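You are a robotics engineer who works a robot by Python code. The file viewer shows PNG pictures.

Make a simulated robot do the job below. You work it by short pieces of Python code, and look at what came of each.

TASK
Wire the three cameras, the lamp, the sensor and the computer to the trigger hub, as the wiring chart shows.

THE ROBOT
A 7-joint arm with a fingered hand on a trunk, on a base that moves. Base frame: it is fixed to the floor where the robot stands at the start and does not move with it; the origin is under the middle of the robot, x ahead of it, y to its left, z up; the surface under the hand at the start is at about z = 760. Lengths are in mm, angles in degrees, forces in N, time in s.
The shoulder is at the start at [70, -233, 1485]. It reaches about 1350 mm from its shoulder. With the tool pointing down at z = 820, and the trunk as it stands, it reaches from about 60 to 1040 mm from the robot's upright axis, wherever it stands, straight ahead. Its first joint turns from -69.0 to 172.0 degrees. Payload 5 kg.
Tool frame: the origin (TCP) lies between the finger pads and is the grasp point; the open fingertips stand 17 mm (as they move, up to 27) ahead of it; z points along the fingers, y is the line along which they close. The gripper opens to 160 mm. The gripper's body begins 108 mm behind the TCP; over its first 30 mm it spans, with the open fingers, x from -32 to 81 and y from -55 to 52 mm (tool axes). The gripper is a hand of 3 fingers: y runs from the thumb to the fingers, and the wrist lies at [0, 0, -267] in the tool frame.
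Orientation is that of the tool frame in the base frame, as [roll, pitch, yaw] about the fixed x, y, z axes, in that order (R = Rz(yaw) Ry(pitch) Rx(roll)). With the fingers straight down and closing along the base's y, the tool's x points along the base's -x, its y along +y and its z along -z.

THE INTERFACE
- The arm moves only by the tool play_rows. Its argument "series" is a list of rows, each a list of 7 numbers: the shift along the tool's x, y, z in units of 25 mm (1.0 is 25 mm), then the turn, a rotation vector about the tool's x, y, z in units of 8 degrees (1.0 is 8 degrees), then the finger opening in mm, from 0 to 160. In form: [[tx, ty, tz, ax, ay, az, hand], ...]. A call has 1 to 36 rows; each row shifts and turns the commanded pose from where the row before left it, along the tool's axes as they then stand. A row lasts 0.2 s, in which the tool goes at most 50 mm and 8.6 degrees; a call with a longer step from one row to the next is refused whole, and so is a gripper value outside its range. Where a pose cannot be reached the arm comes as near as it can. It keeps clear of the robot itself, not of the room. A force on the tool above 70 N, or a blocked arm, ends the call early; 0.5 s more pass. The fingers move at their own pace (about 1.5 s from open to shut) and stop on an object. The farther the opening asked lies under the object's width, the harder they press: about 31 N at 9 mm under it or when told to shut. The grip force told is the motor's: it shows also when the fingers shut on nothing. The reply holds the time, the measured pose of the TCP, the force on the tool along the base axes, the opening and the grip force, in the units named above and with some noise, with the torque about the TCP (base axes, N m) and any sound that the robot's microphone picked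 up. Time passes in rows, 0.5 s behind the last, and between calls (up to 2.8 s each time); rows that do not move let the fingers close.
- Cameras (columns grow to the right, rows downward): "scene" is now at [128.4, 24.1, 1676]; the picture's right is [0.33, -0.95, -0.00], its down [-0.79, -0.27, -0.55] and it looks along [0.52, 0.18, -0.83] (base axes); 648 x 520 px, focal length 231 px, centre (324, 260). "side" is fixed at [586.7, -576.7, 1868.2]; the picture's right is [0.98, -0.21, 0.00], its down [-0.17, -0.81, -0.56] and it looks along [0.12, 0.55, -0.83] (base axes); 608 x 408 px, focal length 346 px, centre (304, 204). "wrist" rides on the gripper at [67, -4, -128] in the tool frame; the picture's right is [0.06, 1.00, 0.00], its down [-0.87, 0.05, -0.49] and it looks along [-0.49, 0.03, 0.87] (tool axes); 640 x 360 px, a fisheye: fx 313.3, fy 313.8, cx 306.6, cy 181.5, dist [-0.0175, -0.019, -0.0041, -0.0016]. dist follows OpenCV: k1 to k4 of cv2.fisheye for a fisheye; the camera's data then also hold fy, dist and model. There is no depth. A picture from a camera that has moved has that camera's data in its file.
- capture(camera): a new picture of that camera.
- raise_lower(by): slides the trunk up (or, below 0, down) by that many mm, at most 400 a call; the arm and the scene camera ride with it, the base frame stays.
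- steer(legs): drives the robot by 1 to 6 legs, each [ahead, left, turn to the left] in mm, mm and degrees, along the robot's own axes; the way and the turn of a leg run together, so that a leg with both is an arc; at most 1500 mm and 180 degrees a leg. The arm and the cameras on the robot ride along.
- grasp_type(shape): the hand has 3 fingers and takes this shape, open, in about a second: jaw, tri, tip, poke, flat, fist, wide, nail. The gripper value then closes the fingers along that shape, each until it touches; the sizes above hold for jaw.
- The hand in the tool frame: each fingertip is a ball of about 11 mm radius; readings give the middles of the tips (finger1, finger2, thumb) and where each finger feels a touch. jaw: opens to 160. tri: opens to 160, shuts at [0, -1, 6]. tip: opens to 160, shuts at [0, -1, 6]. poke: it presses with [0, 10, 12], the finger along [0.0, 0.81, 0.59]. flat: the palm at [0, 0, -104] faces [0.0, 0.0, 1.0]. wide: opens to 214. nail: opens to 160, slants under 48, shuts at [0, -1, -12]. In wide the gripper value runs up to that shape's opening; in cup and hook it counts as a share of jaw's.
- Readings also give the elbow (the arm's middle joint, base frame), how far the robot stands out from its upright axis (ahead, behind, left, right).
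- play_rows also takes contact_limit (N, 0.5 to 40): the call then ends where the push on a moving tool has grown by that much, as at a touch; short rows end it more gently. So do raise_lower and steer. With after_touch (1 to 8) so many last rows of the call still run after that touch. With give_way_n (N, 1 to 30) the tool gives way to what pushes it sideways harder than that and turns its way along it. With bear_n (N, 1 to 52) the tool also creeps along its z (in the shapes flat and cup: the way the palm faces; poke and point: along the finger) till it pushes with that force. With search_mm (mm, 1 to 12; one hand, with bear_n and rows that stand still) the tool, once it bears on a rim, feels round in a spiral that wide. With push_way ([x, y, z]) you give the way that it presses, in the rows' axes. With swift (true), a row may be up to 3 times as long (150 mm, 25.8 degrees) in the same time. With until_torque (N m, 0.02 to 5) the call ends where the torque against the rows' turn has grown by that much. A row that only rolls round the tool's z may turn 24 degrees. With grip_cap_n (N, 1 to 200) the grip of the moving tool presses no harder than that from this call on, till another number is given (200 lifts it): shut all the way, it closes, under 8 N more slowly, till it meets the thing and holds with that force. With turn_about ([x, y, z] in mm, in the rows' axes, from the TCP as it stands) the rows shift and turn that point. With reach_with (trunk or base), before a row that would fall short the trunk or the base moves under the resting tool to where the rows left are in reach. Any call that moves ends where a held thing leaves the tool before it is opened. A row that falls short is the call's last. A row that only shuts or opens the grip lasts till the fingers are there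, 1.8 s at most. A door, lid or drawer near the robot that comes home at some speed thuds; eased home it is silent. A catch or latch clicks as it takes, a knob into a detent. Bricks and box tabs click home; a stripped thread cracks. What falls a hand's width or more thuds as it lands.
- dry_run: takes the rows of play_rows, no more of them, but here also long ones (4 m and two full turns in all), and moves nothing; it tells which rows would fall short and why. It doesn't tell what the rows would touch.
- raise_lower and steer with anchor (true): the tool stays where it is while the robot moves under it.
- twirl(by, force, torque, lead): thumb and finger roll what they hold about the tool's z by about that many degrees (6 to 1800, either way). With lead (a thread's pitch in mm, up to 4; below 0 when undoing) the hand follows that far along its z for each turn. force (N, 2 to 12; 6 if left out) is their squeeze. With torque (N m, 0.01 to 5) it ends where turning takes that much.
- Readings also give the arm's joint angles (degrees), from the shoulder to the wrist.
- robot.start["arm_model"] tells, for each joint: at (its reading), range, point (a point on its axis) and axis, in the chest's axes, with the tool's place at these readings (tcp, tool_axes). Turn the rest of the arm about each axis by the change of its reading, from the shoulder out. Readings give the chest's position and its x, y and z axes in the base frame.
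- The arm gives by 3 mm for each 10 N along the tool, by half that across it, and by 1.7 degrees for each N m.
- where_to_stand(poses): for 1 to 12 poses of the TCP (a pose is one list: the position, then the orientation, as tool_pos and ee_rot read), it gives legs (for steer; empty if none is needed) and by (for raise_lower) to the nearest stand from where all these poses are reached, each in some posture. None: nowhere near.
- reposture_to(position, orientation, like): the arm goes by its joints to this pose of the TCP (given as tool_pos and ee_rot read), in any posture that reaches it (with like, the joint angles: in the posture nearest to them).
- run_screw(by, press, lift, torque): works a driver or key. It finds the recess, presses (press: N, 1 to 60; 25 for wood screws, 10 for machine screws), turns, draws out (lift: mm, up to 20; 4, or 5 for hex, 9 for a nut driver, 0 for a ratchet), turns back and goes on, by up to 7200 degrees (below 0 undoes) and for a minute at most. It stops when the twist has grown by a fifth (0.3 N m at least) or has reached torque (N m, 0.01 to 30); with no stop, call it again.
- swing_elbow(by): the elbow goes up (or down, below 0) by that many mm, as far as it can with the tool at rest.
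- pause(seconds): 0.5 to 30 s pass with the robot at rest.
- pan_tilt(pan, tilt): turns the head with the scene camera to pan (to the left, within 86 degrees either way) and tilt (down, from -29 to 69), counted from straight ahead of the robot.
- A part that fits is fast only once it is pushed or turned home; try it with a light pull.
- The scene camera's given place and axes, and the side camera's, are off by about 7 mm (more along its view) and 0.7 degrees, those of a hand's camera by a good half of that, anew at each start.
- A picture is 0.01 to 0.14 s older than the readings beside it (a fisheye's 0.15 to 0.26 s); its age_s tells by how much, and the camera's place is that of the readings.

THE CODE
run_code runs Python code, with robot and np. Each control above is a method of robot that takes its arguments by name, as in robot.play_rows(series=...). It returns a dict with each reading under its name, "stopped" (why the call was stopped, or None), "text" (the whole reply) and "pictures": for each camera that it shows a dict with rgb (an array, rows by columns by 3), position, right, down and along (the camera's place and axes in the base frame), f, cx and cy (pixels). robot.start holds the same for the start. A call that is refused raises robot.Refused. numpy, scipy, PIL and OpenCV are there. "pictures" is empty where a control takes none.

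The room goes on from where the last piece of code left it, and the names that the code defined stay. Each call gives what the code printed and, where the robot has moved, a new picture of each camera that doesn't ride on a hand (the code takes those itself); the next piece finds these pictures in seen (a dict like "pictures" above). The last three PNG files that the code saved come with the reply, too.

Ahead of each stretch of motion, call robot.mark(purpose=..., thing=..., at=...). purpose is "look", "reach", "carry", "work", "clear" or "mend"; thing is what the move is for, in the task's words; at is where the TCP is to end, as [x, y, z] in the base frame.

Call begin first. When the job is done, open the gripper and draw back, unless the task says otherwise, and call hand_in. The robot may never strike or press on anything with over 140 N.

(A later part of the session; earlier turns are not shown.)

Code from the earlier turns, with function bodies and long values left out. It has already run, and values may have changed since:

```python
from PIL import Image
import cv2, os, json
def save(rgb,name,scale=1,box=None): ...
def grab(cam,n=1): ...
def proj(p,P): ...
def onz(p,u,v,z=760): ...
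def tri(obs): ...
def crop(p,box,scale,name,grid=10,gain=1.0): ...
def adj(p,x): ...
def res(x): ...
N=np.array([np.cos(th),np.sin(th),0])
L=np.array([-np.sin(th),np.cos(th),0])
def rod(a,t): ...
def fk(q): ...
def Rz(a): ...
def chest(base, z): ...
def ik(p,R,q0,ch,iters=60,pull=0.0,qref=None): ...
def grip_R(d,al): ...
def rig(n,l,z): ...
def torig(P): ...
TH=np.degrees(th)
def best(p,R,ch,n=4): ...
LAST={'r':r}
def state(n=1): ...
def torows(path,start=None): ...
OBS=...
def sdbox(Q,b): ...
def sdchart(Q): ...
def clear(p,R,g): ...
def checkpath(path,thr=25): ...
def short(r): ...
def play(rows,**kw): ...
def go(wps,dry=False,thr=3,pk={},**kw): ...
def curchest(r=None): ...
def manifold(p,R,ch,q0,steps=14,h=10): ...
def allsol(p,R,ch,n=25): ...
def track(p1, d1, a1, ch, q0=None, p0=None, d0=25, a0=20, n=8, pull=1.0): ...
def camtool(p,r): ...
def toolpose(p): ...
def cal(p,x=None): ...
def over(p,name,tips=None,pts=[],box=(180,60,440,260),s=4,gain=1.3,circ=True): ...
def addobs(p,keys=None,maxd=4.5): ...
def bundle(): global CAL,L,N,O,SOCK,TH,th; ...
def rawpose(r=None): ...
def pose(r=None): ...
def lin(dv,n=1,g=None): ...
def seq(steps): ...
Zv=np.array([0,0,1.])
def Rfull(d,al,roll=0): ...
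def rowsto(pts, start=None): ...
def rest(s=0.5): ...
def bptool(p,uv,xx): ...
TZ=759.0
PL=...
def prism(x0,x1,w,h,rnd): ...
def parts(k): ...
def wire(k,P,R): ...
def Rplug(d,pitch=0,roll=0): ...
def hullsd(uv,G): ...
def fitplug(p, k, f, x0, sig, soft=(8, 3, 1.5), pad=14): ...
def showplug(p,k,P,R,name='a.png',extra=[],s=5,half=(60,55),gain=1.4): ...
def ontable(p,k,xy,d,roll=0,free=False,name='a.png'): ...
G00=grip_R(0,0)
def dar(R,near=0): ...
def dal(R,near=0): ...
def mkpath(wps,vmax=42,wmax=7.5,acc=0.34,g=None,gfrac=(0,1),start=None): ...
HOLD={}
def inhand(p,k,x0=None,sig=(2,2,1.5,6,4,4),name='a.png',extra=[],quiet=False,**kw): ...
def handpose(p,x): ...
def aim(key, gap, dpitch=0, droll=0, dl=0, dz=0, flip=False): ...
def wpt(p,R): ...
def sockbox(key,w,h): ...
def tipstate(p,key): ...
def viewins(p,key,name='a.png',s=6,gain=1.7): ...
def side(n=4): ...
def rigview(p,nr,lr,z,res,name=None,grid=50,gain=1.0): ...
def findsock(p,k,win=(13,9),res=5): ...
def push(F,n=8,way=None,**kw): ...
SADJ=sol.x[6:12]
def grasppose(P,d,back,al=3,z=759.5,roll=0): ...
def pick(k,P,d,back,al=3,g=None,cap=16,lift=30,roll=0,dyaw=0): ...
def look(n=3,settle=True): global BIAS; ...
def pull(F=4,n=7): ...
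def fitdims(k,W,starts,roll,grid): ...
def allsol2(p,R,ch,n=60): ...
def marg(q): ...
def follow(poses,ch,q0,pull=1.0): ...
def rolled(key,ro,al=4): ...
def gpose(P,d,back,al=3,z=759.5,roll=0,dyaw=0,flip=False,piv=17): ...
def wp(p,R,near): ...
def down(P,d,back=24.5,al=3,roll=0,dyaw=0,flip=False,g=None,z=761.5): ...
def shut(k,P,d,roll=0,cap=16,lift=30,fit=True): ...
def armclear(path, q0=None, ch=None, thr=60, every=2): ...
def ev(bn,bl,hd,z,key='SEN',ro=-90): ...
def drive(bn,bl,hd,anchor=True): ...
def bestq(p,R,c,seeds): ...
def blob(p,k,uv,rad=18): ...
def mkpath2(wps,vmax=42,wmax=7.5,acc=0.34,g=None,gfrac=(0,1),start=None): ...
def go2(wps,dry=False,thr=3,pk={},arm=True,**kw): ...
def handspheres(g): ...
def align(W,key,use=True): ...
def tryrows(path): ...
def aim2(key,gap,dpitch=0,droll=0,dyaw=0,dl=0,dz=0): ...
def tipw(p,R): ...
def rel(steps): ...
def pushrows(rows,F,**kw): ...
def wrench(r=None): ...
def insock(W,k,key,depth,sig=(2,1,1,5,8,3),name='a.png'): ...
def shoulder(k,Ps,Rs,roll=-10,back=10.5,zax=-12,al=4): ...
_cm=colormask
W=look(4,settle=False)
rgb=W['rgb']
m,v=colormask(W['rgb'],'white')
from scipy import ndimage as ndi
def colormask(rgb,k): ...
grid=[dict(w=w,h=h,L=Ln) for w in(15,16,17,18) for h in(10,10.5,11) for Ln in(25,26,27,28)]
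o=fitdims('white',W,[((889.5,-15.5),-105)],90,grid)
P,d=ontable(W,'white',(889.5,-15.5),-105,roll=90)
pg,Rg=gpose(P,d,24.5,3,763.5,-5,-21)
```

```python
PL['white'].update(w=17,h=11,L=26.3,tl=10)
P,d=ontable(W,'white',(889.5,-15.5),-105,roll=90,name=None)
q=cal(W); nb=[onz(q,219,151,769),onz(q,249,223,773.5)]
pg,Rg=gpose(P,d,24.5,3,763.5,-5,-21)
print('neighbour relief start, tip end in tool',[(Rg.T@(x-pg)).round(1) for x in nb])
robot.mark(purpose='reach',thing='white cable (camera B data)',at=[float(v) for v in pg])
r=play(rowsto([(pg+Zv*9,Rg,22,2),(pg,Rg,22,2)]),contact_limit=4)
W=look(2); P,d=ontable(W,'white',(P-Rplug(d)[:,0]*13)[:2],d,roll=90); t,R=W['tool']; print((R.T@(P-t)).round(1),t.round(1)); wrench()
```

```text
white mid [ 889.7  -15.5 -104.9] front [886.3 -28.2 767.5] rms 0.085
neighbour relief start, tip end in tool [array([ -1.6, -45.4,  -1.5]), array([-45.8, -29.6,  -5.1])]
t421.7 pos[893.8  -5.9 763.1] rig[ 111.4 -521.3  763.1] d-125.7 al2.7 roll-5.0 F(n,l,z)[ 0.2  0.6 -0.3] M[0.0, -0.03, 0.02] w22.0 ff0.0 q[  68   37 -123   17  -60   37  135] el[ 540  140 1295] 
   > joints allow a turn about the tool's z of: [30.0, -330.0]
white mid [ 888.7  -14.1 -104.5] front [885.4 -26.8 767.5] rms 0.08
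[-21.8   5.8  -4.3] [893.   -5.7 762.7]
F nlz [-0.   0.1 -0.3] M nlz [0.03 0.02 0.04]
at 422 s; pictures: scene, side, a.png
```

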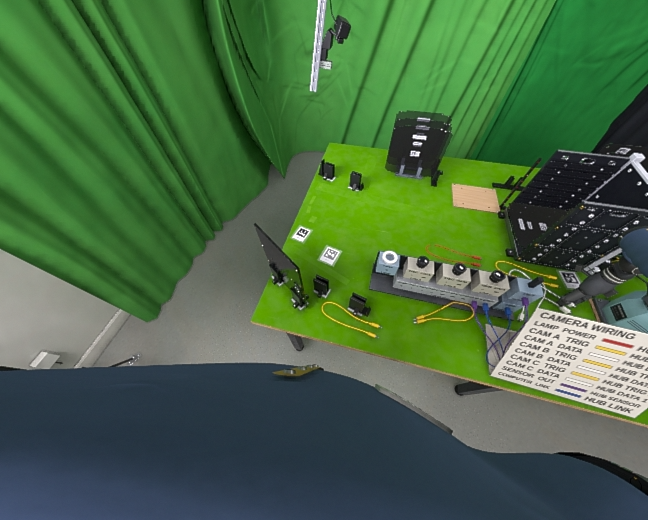

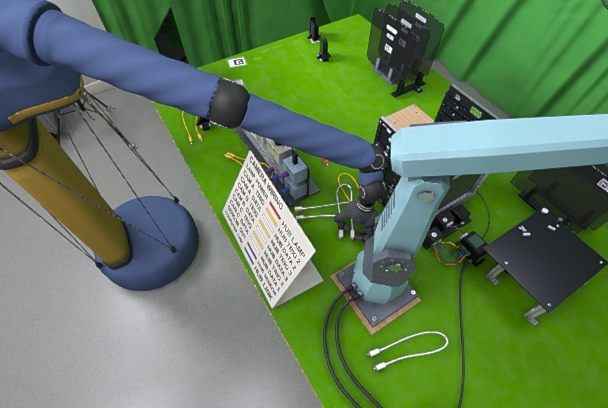

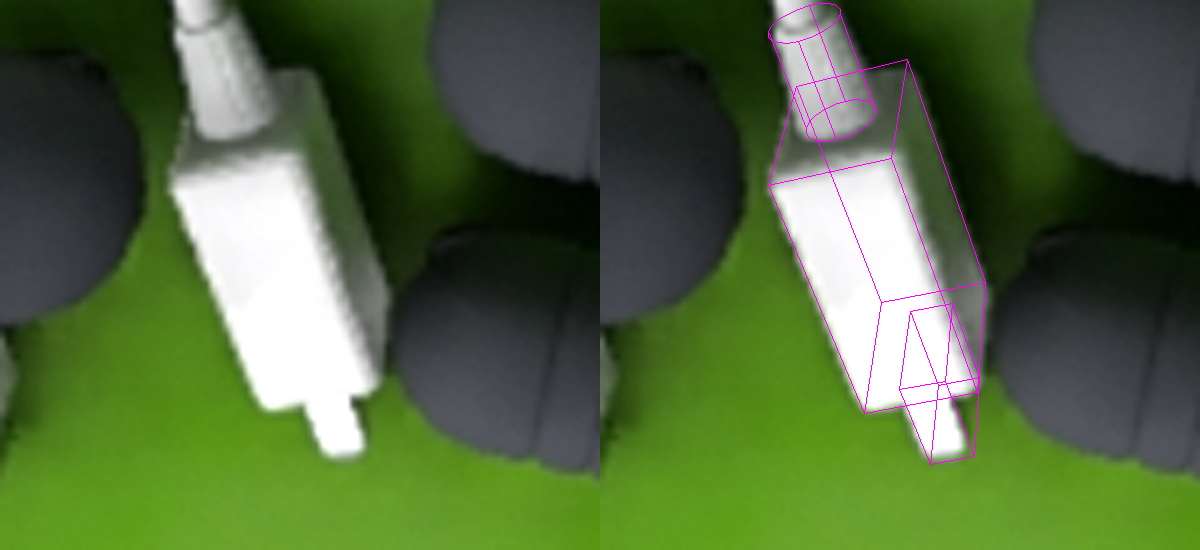

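```python
robot.mark(purpose='reach',thing='white cable (camera B data)',at=[float(v) for v in pose()[0]])
r=play(lin([0,0,0],1,0),grip_cap_n=5)
robot.mark(purpose='carry',thing='white cable (camera B data)',at=[float(v) for v in pose()[0]+Zv*30])
r=play(seq([(0*Zv,1,0),(Zv*14,2,0),(Zv*16,1,0)]),grip_cap_n=14); print(r['fingertips'])
HOLD.update(k='white',x=np.array([-24,-1,-4,0,3,90.]))
W=look(2,settle=False); HOLD['x']=inhand(W,'white',sig=(3,2,2,8,5,8)); save(W['rgb']*1.2,'b.png',2)
```

```text
t423.2 pos[893.   -5.8 762.7] rig[ 110.7 -521.   762.7] d-125.7 al2.7 roll-5.0 F(n,l,z)[-0.2  0.5  0.1] M[-0.02, 0.01, 0.01] w8.8 ff0.1 q[  68   37 -123   17  -60   37  135] el[ 540  140 1295] 
   > mean force: [0.04, -0.21, 0.05]
   > joints allow a turn about the tool's z of: [30.0, -330.0]
t424.8 pos[893.8  -4.5 793.9] rig[ 111.9 -520.   793.9] d-125.7 al2.6 roll-4.8 F(n,l,z)[-0.   1.1 -0.3] M[-0.1, 0.0, -0.01] w3.6 ff13.5 q[  72   42 -115   26  -64   26  133] el[ 532  103 1335] 
   > touch: [[13.7, 1.3, -5.3], [-15.0, 5.9, -13.7], [0.8, -7.0, -9.3]]
   > joints allow a turn about the tool's z of: [40.0, -330.0]
[[15.1, 8.1, -11.7], [-14.8, 13.5, -12.0], [0.0, -16.2, -12.3]]
in hand [-23.1  -1.9  -4.1   0.5   4.2  80.3] rms 0.079
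at 425 s; pictures: scene, side, a.png, b.png
```

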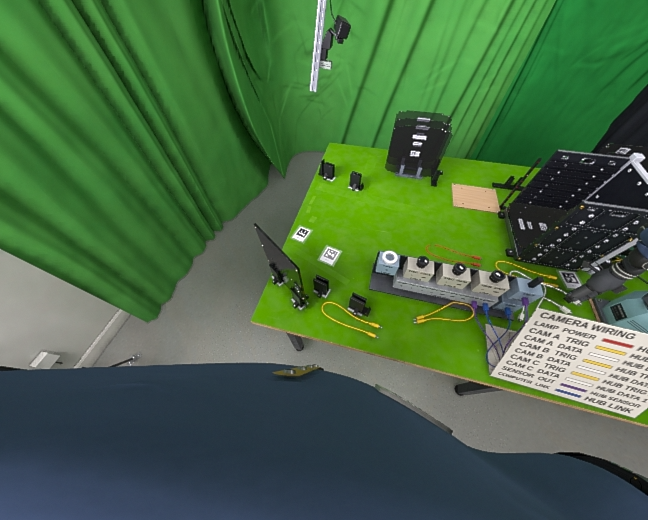

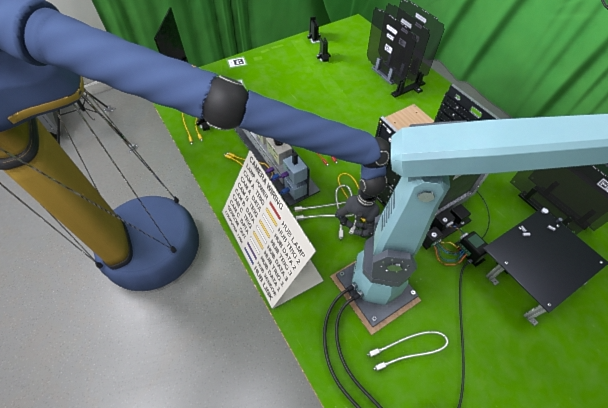

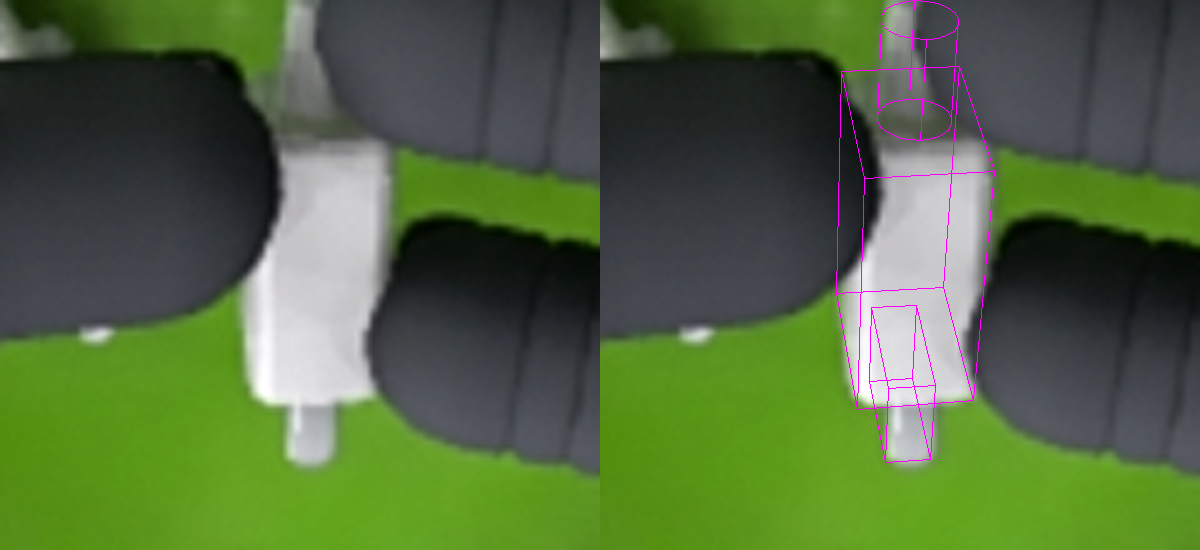

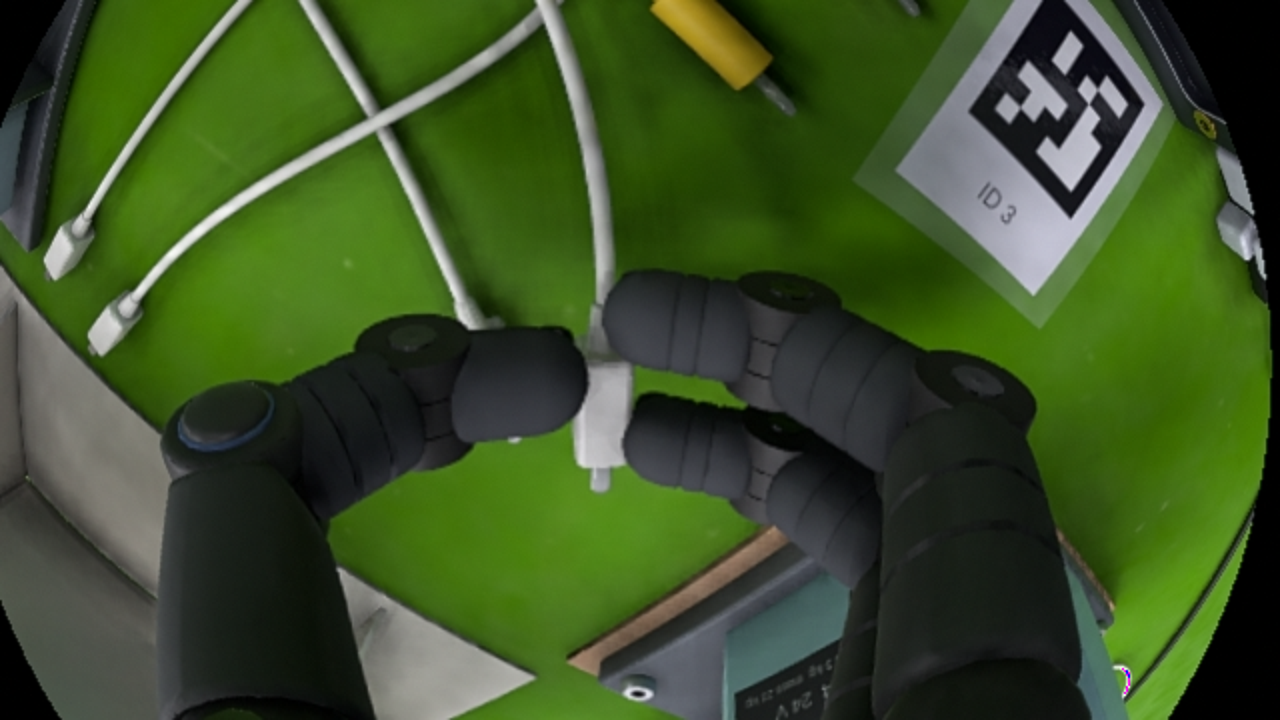

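```python
wps=[(rig(140,-480,880),-118,4,-2),(rig(165,-420,1020),-95,8,0),(rig(165,-390,1270),-30,25,0)]
go2(wps,dry=True,vmax=34,acc=0.2)
```

```text
near: {'cyanbase': (22, 0)}
21 rows (not run)
every row is in reach
arm near: {} ik err 0.0 q [ 118.   61. -117.   91.  -81.  -11.   73.] elbow [-332. -420. 1610.]
at 425 s; pictures: scene, side
```

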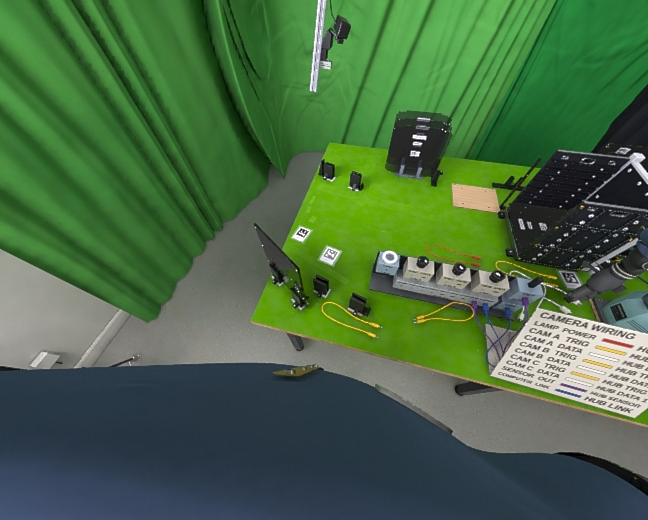

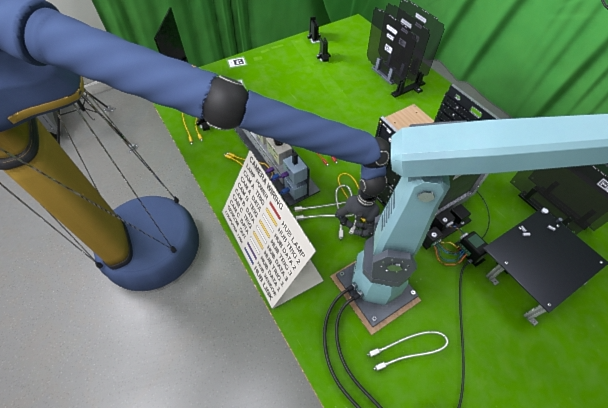

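```python
robot.mark(purpose='carry',thing='white cable (camera B data)',at=[float(v) for v in wps[-1][0]])
r=go2(wps,vmax=34,acc=0.2)
W=look(1,settle=False); x=inhand(W,'white',sig=(3,2,2,8,5,8)); S=side(2); C=adj(grab('scene',2),SADJ)
crop(S,(230,60,450,300),4,'b.png',grid=20); crop(C,(400,150,648,360),4,'c.png',grid=20)
```

```text
near: {'cyanbase': (22, 0)}
t429.8 pos[ 894.5  135.9 1268.5] rig[ 160.6 -388.4 1268.5] d-30.2 al24.8 roll0.1 F(n,l,z)[0.3 0.1 0.2] M[0.0, 0.02, 0.02] w3.5 ff14.1 q[ 122   60 -122   92  -79  -10   75] el[ 435  -51 1631] 
   > touch: [[12.0, 1.5, -4.0], [-15.0, 5.3, -12.8], [0.0, -7.2, -8.8]]
   > joints allow a turn about the tool's z of: [100.0, -250.0]
in hand [-23.   -1.8  -4.2  -1.5   3.8  80.9] rms 0.031
at 434 s; pictures: scene, side, a.png, b.png, c.png
```

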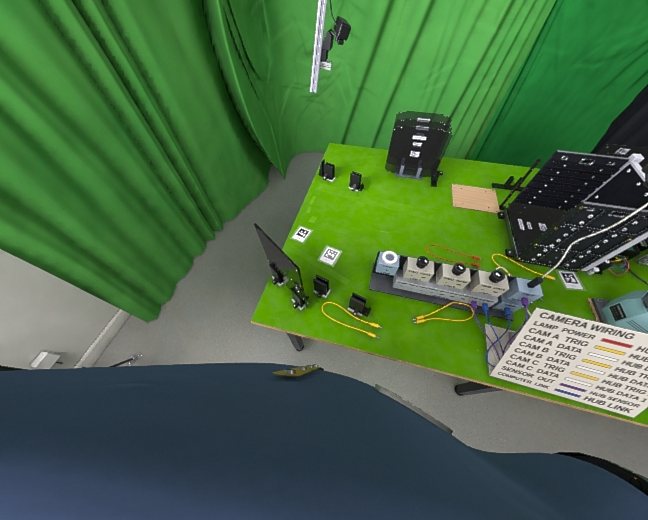

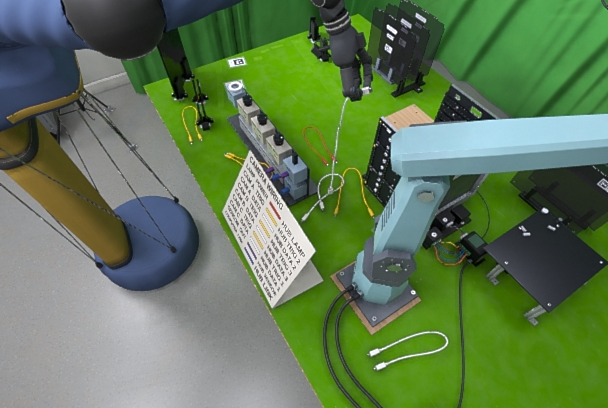

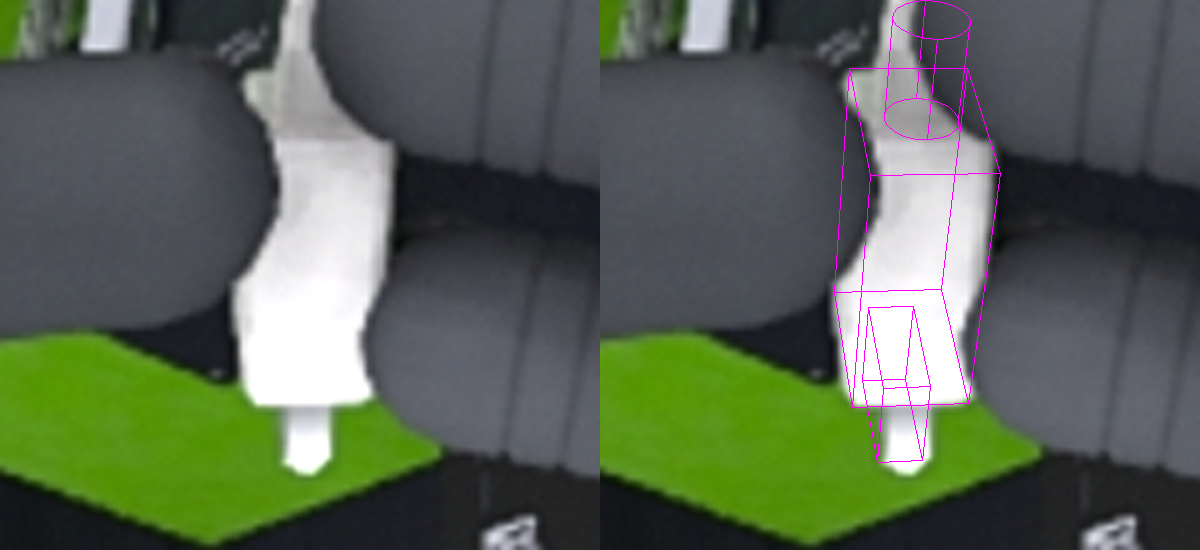

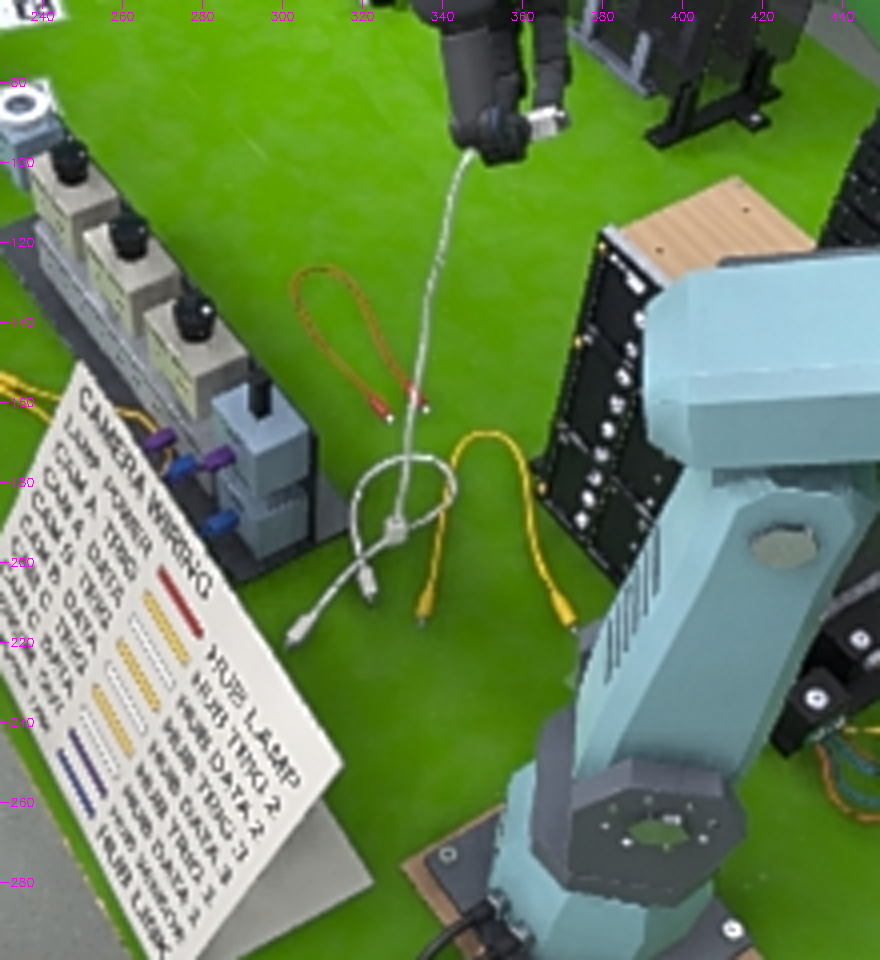

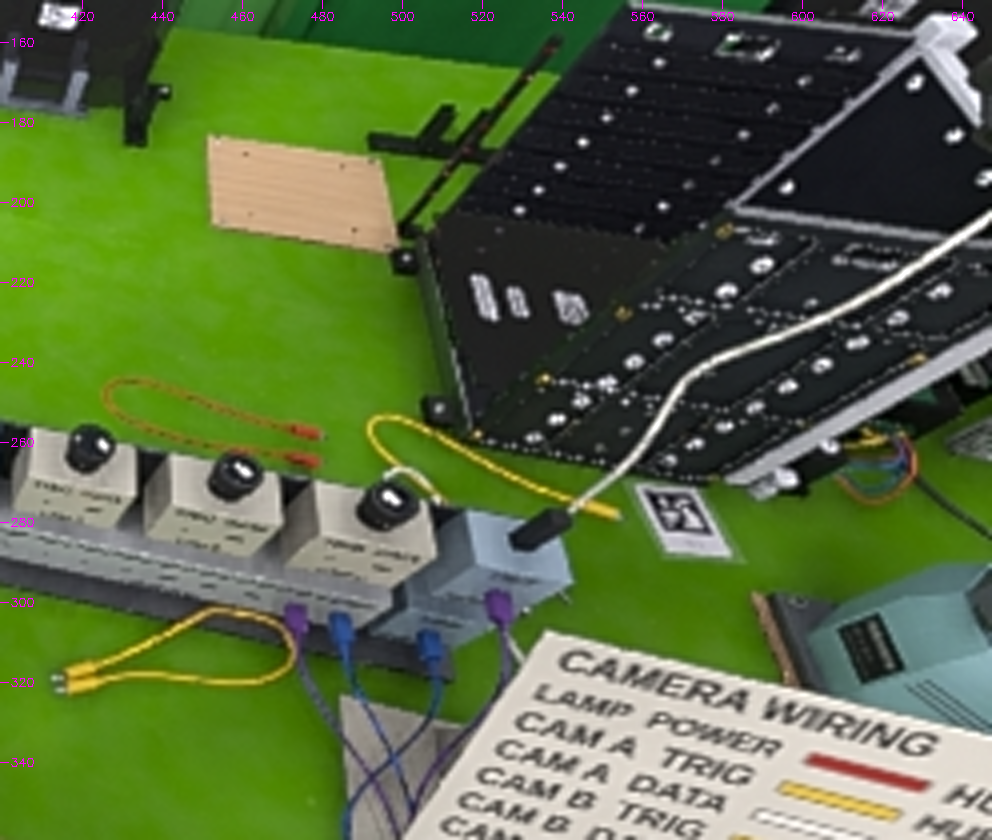

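```python
S=side(4); C=adj(grab('scene',4),SADJ)
a=rigview(S,(-60,320),(-600,-150),762,2.2); b=rigview(C,(-60,320),(-600,-150),762,2.2)
Image.fromarray(a).save('a.png'); Image.fromarray(b).save('b.png')
print(tri([(S,332,173.5),(C,499,266)]))
for z in (780,800,830,860): print(z,torig(onz(S,328,192,z)).round(), proj(C,onz(S,328,192,z)).round())
crop(S,(290,150,360,230),12,'c.png',grid=10)
```

```text
(array([891.88088226, 255.47516118, 797.1478043 ]), [array([ 1.6, -2.1]), array([-0. ,  2.4])])
780 [ 131. -337.  780.] [515. 287.]
800 [ 122. -349.  800.] [521. 287.]
830 [ 108. -366.  830.] [532. 288.]
860 [  94. -383.  860.] [543. 288.]
at 434 s; pictures: a.png, b.png, c.png
```

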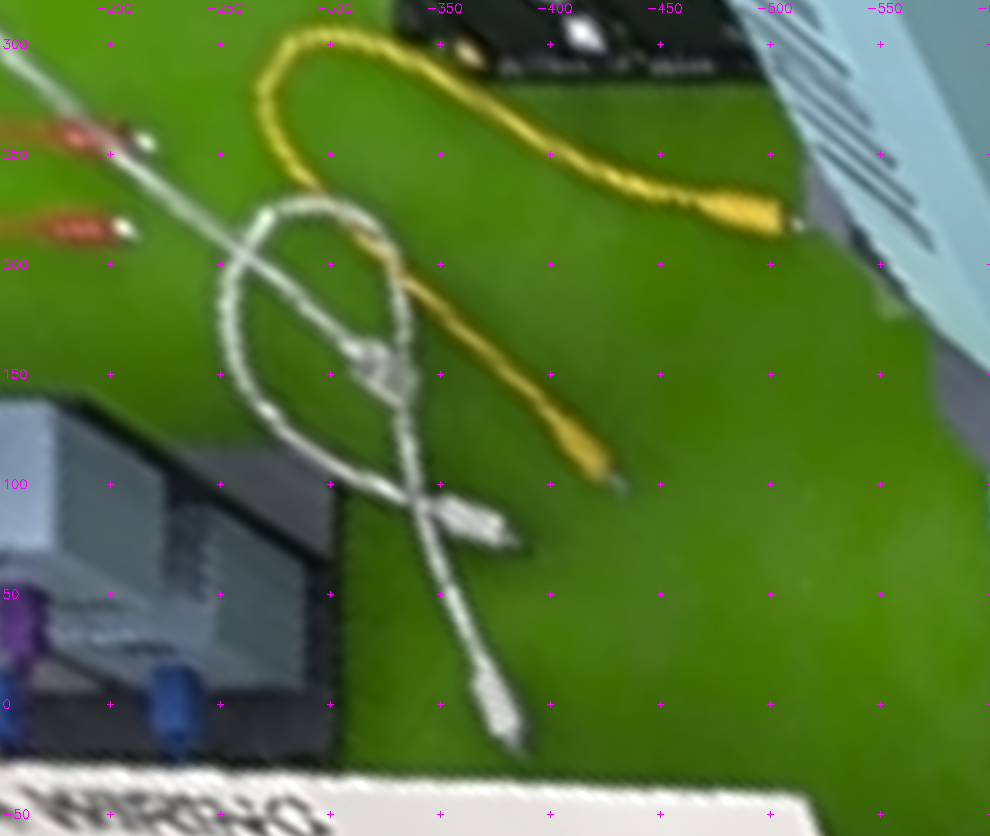

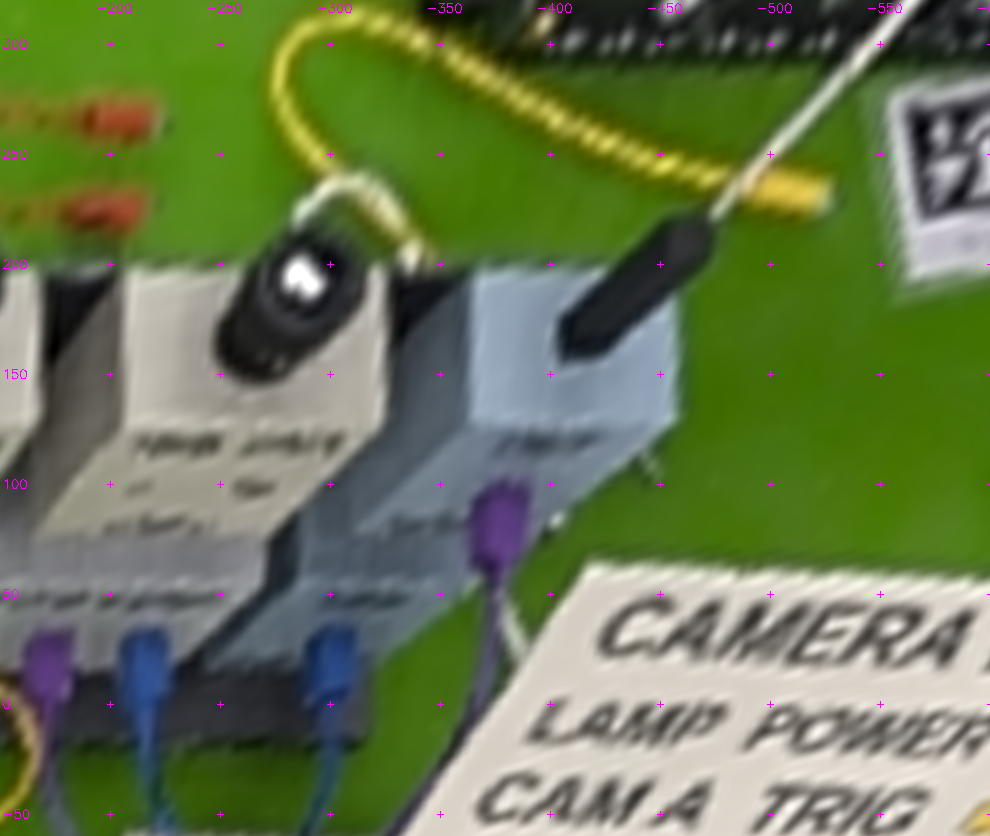

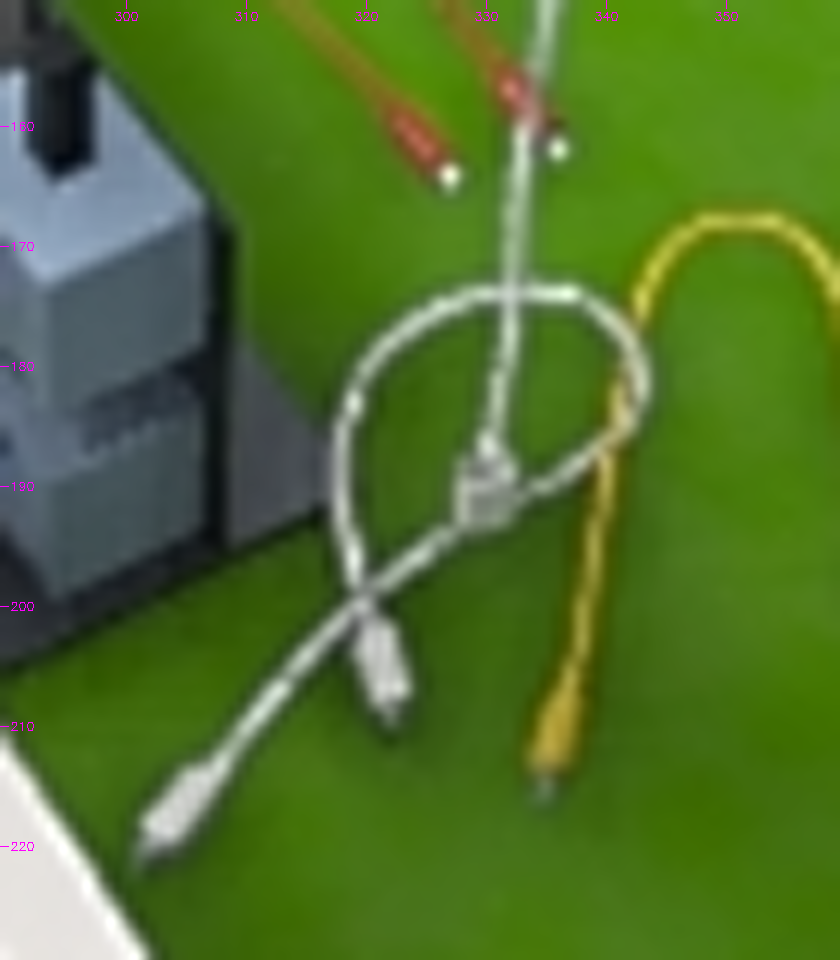

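```python
def lowest(p,R,g):
    S_=handspheres(g); Q=p+S_[:,:3]@R.T; z=Q[:,2]-S_[:,3]; i=z.argmin(); return round(float(z[i]-TZ),1),S_[i].round()
for al,ro,z in((75,-10,805),(78,-20,812),(78,-30,818),(82,-30,822)):
    R=Rfull(20,al,ro); print(al,ro,z,[lowest(rig(290,370,z),R,g) for g in(5,40,80,110)], (R@G00.T@Rplug(*x[3:6]))[:,:2].T@np.array([N,L,Zv]).T)
wps=[(rig(200,-230,1275),5,38,0),(rig(205,-70,1235),20,45,0),(rig(245,140,1030),20,62,-8),(rig(290,370,818),20,78,-22)]
go2(wps,dry=True,vmax=30,acc=0.13)
```

```text
75 -10 805 [(-3.0, array([  64.,    4., -124.,   19.])), (-3.0, array([  64.,    4., -124.,   19.])), (-3.0, array([  64.,    4., -124.,   19.])), (-3.0, array([  64.,    4., -124.,   19.]))] [[ 0.3220411   0.13760953  0.93667131]
 [-0.93360748  0.21029319  0.29009283]]
78 -20 812 [(-2.0, array([  64.,    4., -124.,   19.])), (-2.0, array([  64.,    4., -124.,   19.])), (-2.0, array([  64.,    4., -124.,   19.])), (-2.0, array([  64.,    4., -124.,   19.]))] [[ 0.27216148  0.3035144   0.91313041]
 [-0.94916942  0.24062415  0.20292223]]
78 -30 818 [(6.1, array([  64.,    4., -124.,   19.])), (6.1, array([  64.,    4., -124.,   19.])), (3.2, array([ 15.,  66., -12.,  12.])), (-4.3, array([ 15.,  82., -12.,  12.]))] [[ 0.27224562  0.45746448  0.84652736]
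 [-0.94915215  0.27221348  0.15814553]]
82 -30 822 [(2.1, array([  64.,    4., -124.,   19.])), (2.1, array([  64.,    4., -124.,   19.])), (2.1, array([  64.,    4., -124.,   19.])), (-1.2, array([ 15.,  82., -12.,  12.]))] [[ 0.20448741  0.46581665  0.86092959]
 [-0.96588792  0.23878042  0.10022193]]
near: {'rig': (9, 30), 'lens': (-6, 29), 'clamp2': (16, 38)}
39 rows (not run)
every row is in reach
arm near: {'rig': (-12, 32), 'lens': (-16, 30), 'clamp1': (-21, 38), 'clamp2': (38, 38)} ik err 0.0 q [ 30.   5. -75.  65.  56. -30. -79.] elbow [-286.   49. 1007.]
at 434 s; pictures: scene, side
```

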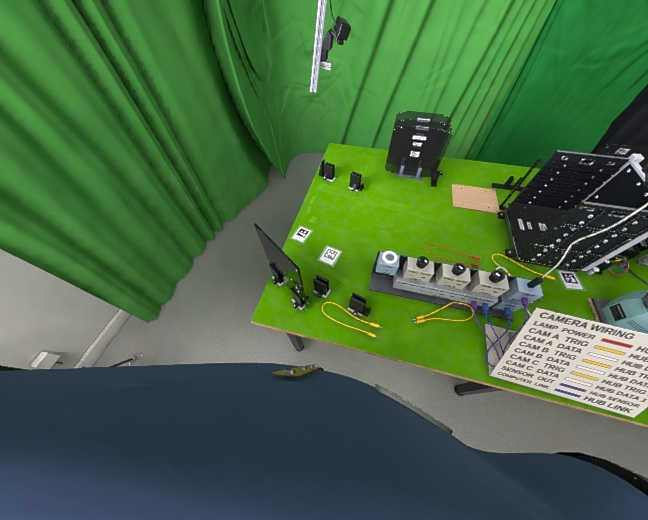

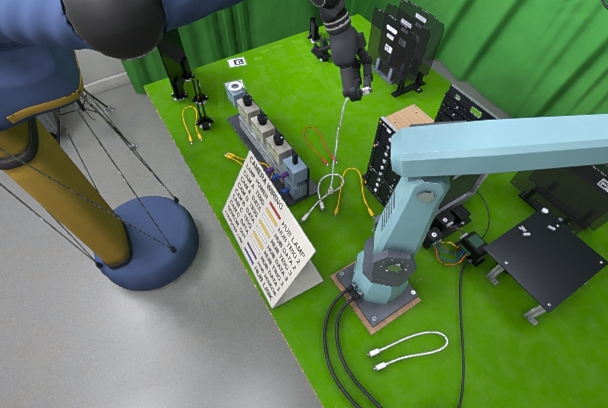

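```python
import io,contextlib
def simarm(path,q0=None,ch=None):
    ch=ch or curchest(); q=np.array(LAST['r']['joint angles'] if q0 is None else q0,float); o={}; ee=0
    for i,(p,R,*_) in enumerate(path):
        q,e,P=ik(p,R,q,ch,25,0.5); ee=max(ee,e)
        w=p-R[:,2]*267; el=P[3]; Q=torig(np.array([w+(el-w)*k for k in np.linspace(0,1,12)]+[el+(P[0]-el)*k for k in np.linspace(0,1,8)])); rad=np.r_[np.linspace(42,62,12),np.full(8,70)]
        c={k:(sdbox(Q,b)-rad).min() for k,b in OBS.items()}; c['chart']=(sdchart(Q)-rad).min()
        for k,v in c.items(): o[k]=min(o.get(k,1e9),v)
    k=min(o,key=o.get); return k,round(float(o[k])),round(float(ee),1),q.round(),torig(P[3]).round()
for n1,l1,dd in((350,400,20),(400,400,20),(400,350,20),(430,330,20),(380,450,30),(350,480,40),(330,440,10),(300,450,0),(400,420,30)):
    a=np.radians(dd-TH); u=np.array([-np.sin(a),np.cos(a)]); fw=np.array([np.cos(a),np.sin(a)]); e=np.array([n1,l1]); f=e-u*440+fw*25
    wps=[(rig(215,-230,1275),0,38,0),(rig(*f,1235),dd,42,0),(rig(*(f+(e-f)*0.5),1045),dd,55,-6),(rig(*e,815),dd,74,-25)]
    path=mkpath2(wps,vmax=30,acc=0.13); print(n1,l1,dd,f.round(),len(path),checkpath(path,40),simarm(path),lowest(path[-1][0],path[-1][1],80))
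```

```text
350 400 20 [375. -40.] 42 {} ('lens', -23, 0.0, array([ 43.,   1., -93.,  53.,  50., -46., -60.]), array([-190.,   82., 1079.])) (5.8, array([ 15.,  66., -12.,  12.]))
400 400 20 [425. -40.] 43 {} ('lens', -29, 0.0, array([ 45.,  -3., -92.,  44.,  43., -43., -54.]), array([-176.,  113., 1095.])) (5.8, array([ 15.,  66., -12.,  12.]))
400 350 20 [425. -90.] 42 {} ('lens', -50, 0.0, array([ 44.,   2., -88.,  50.,  43., -41., -58.]), array([-184.,   66., 1085.])) (5.8, array([ 15.,  66., -12.,  12.]))
430 330 20 [ 455. -110.] 43 {} ('lens', -51, 0.0, array([ 45.,   2., -86.,  46.,  40., -38., -55.]), array([-176.,   70., 1093.])) (5.8, array([ 15.,  66., -12.,  12.]))
380 450 30 [481.  21.] 46 {} ('lens', -26, 0.0, array([ 42.,  -1., -86.,  50.,  40., -33., -62.]), array([-195.,   99., 1075.])) (5.8, array([ 15.,  66., -12.,  12.]))
350 480 40 [524.  75.] 48 {} ('lens', -39, 0.0, array([ 39.,   3., -82.,  57.,  34., -26., -67.]), array([-214.,   65., 1058.])) (5.8, array([ 15.,  66., -12.,  12.]))
330 440 10 [278.   2.] 41 {'plate': (12, 38)} ('plate', 30, 0.0, array([  62.,   -8., -123.,   53.,    0.,  -78.,   11.]), array([ -95.,  152., 1208.])) (5.8, array([ 15.,  66., -12.,  12.]))
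300 450 0 [173.  28.] 42 {'plate': (-8, 34)} ('plate', -7, 17.1, array([  59.,  -13., -117.,   47.,  -23.,  -85.,   30.]), array([-114.,  205., 1196.])) (5.8, array([ 15.,  66., -12.,  12.]))
400 420 30 [501.  -9.] 46 {} ('lens', -37, 0.0, array([ 43.,   0., -84.,  49.,  37., -31., -61.]), array([-191.,   84., 1078.])) (5.8, array([ 15.,  66., -12.,  12.]))
at 434 s; pictures: none, as the robot has not moved
```

```python
res=[]
for n1 in(280,320,360,400):
  for l1 in(370,400,430):
    for dd in(0,5,10,15):
        a=np.radians(dd-TH); u=np.array([-np.sin(a),np.cos(a)]); fw=np.array([np.cos(a),np.sin(a)]); e=np.array([n1,l1]); f=e-u*440+fw*25
        if f[0]<195: continue
        wps=[(rig(min(f[0],230),-230,1275),-5,36,0),(rig(*f,1235),dd,40,0),(rig(*(f+(e-f)*0.55),1055),dd,52,-6),(rig(*e,816),dd,73,-25)]
        path=mkpath2(wps,vmax=45,acc=0.3); c=checkpath(path,60); s=simarm(path); res.append((min([s[1]]+[v[0] for v in c.values()]),n1,l1,dd,f.round(),c,s))
res.sort(key=lambda t:-t[0])
for t in res[:10]: print(t)
```

```text
(71, 400, 400, 0, array([273., -22.]), {}, ('lens', 71, 0.0, array([  58.,  -14., -116.,   32.,   -7.,  -72.,   13.]), array([-120.,  216., 1192.])))
(64, 400, 430, 5, array([310.,  -1.]), {}, ('plate', 64, 0.0, array([  58.,  -14., -117.,   34.,   -1.,  -69.,    8.]), array([-121.,  215., 1190.])))
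(59, 360, 400, 0, array([233., -22.]), {}, ('plate', 59, 0.0, array([  60.,  -12., -117.,   42.,  -20.,  -78.,   27.]), array([-104.,  190., 1206.])))
(53, 360, 400, 5, array([270., -31.]), {'plate': (53, 24)}, ('lens', 53, 0.0, array([  62.,   -9., -121.,   48.,  -15.,  -76.,   24.]), array([ -92.,  161., 1215.])))
(52, 400, 400, 5, array([310., -31.]), {}, ('lens', 52, 0.0, array([  60.,  -11., -118.,   39.,   -3.,  -71.,   10.]), array([-106.,  180., 1198.])))
(51, 400, 370, 0, array([273., -52.]), {}, ('lens', 51, 0.0, array([  60.,  -11., -117.,   37.,  -11.,  -73.,   18.]), array([-105.,  182., 1200.])))
(51, 400, 430, 10, array([348.,  -8.]), {}, ('lens', 51, 0.0, array([  59.,  -10., -118.,   40.,    6.,  -68.,    1.]), array([-111.,  180., 1190.])))
(50, 360, 370, 0, array([233., -52.]), {}, ('lens', 50, 0.0, array([  62.,   -9., -118.,   46.,  -23.,  -78.,   31.]), array([ -94.,  162., 1213.])))
(49, 360, 430, 5, array([270.,  -1.]), {'plate': (53, 25)}, ('plate', 49, 0.0, array([  61.,  -12., -120.,   44.,  -13.,  -76.,   21.]), array([-103.,  189., 1207.])))
(44, 360, 430, 10, array([308.,  -8.]), {'plate': (44, 25)}, ('lens', 54, 0.0, array([  62.,   -9., -122.,   49.,   -4.,  -74.,   14.]), array([ -94.,  160., 1212.])))
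at 434 s; pictures: none, as the robot has not moved
```

```python
rigview(S,(0,650),(-300,650),762,1.2,'a.png'); rigview(C,(0,650),(-300,650),762,1.2,'b.png');
```

```text
at 434 s; pictures: a.png, b.png
```

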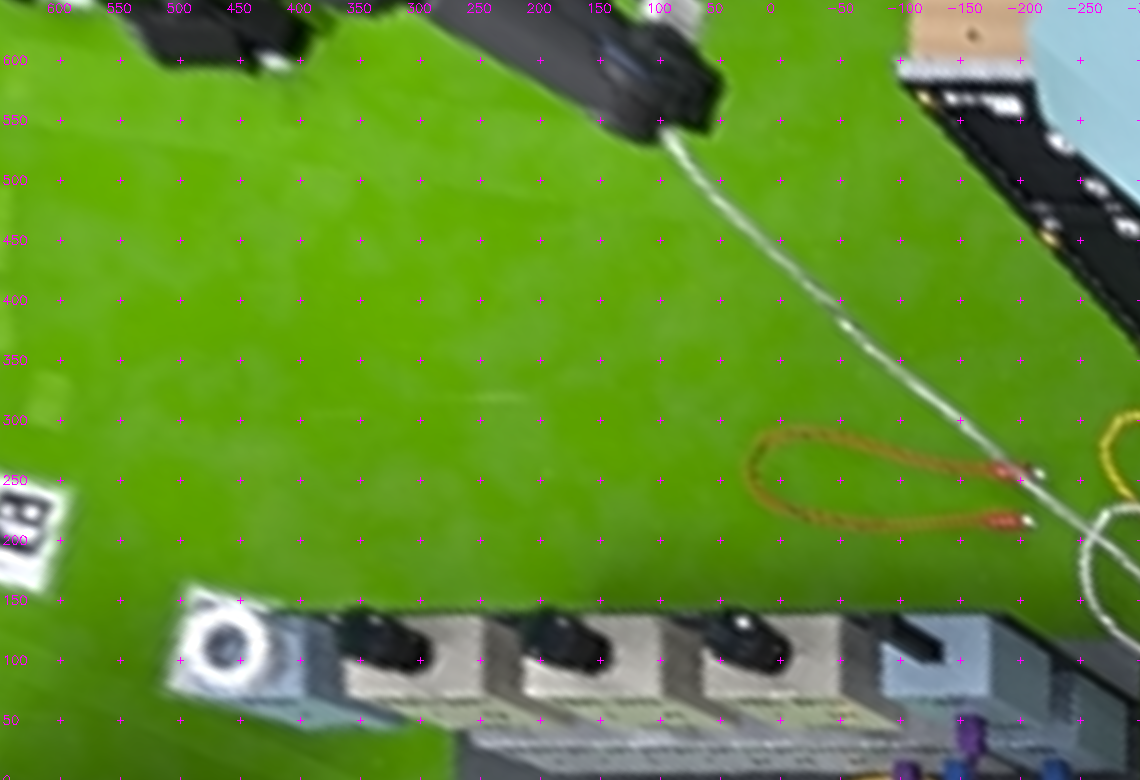

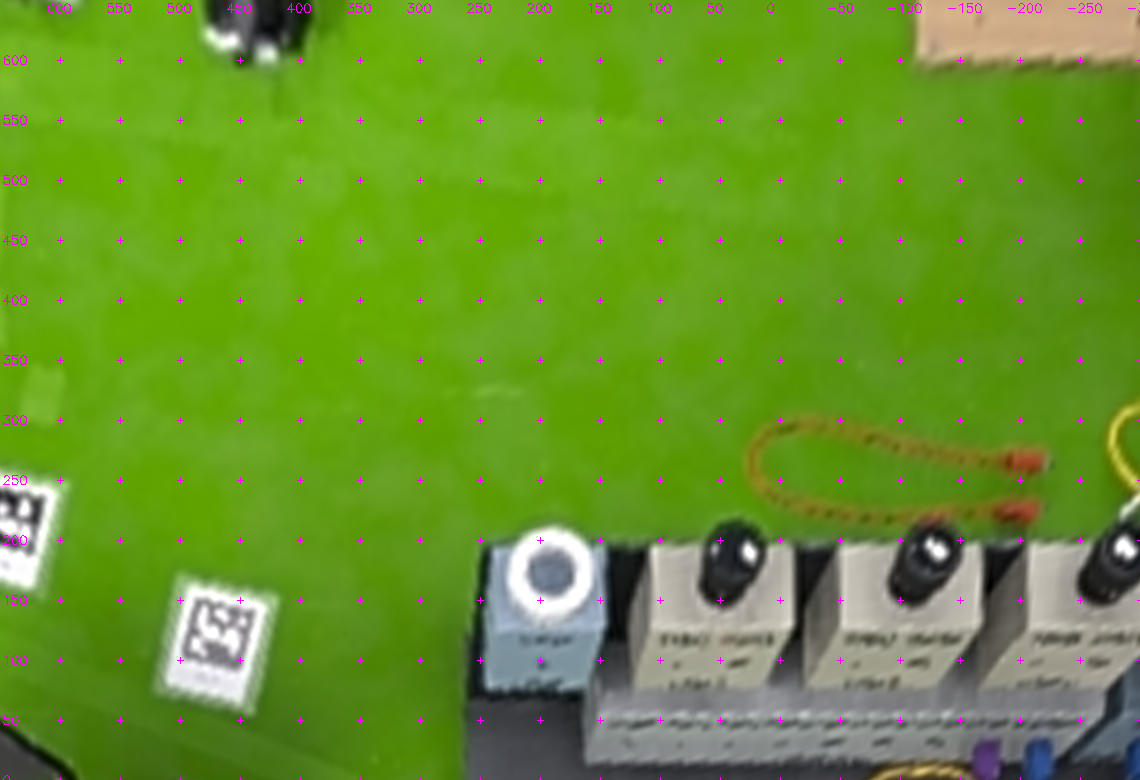

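```python
wps=[(rig(205,-230,1272),-8,34,0),(rig(212,-35,1235),0,40,0),(rig(280,195,1055),0,52,-6)]
e_=(rig(350,398,816),0,73,-25)
path=mkpath2(wps+[e_],vmax=30,acc=0.13); print(checkpath(path,70),simarm(path))
robot.mark(purpose='carry',thing='white cable (camera B data)',at=[float(v) for v in e_[0]])
r=go2(wps,vmax=30,acc=0.13); print(torig(np.array(r['elbow'])).round())
S=side(2); C=adj(grab('scene',2),SADJ); rigview(S,(0,650),(-300,650),762,1.2,'a.png'); rigview(C,(0,650),(-300,650),762,1.2,'b.png');
path=mkpath2([e_],vmax=30,acc=0.2); print(checkpath(path,70),simarm(path))
```

```text
{'plate': (50, 34)} ('plate', 56, 0.0, array([  60.,  -10., -116.,   46.,  -15.,  -80.,   22.]), array([-103.,  172., 1201.]))
t440.5 pos[ 808.6  724.4 1053.8] rig[ 281.5  194.  1053.8] d0.3 al52.1 roll-6.2 F(n,l,z)[-0.9  0.3 -0.2] M[-0.03, 0.02, 0.0] w3.5 ff14.1 q[  98   10 -125   97  -74  -46  106] el[ 595  416 1543] 
   > touch: [[11.8, 0.9, -4.1], [-15.9, 6.0, -12.9], [-0.3, -7.2, -9.6]]
   > joints allow a turn about the tool's z of: [70.0, -280.0]
[ -25.  -23. 1543.]
{'plate': (49, 11)} ('plate', 56, 0.0, array([  61.,   -9., -116.,   47.,  -19.,  -80.,   27.]), array([ -97.,  174., 1204.]))
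at 441 s; pictures: scene, side, a.png, b.png
```

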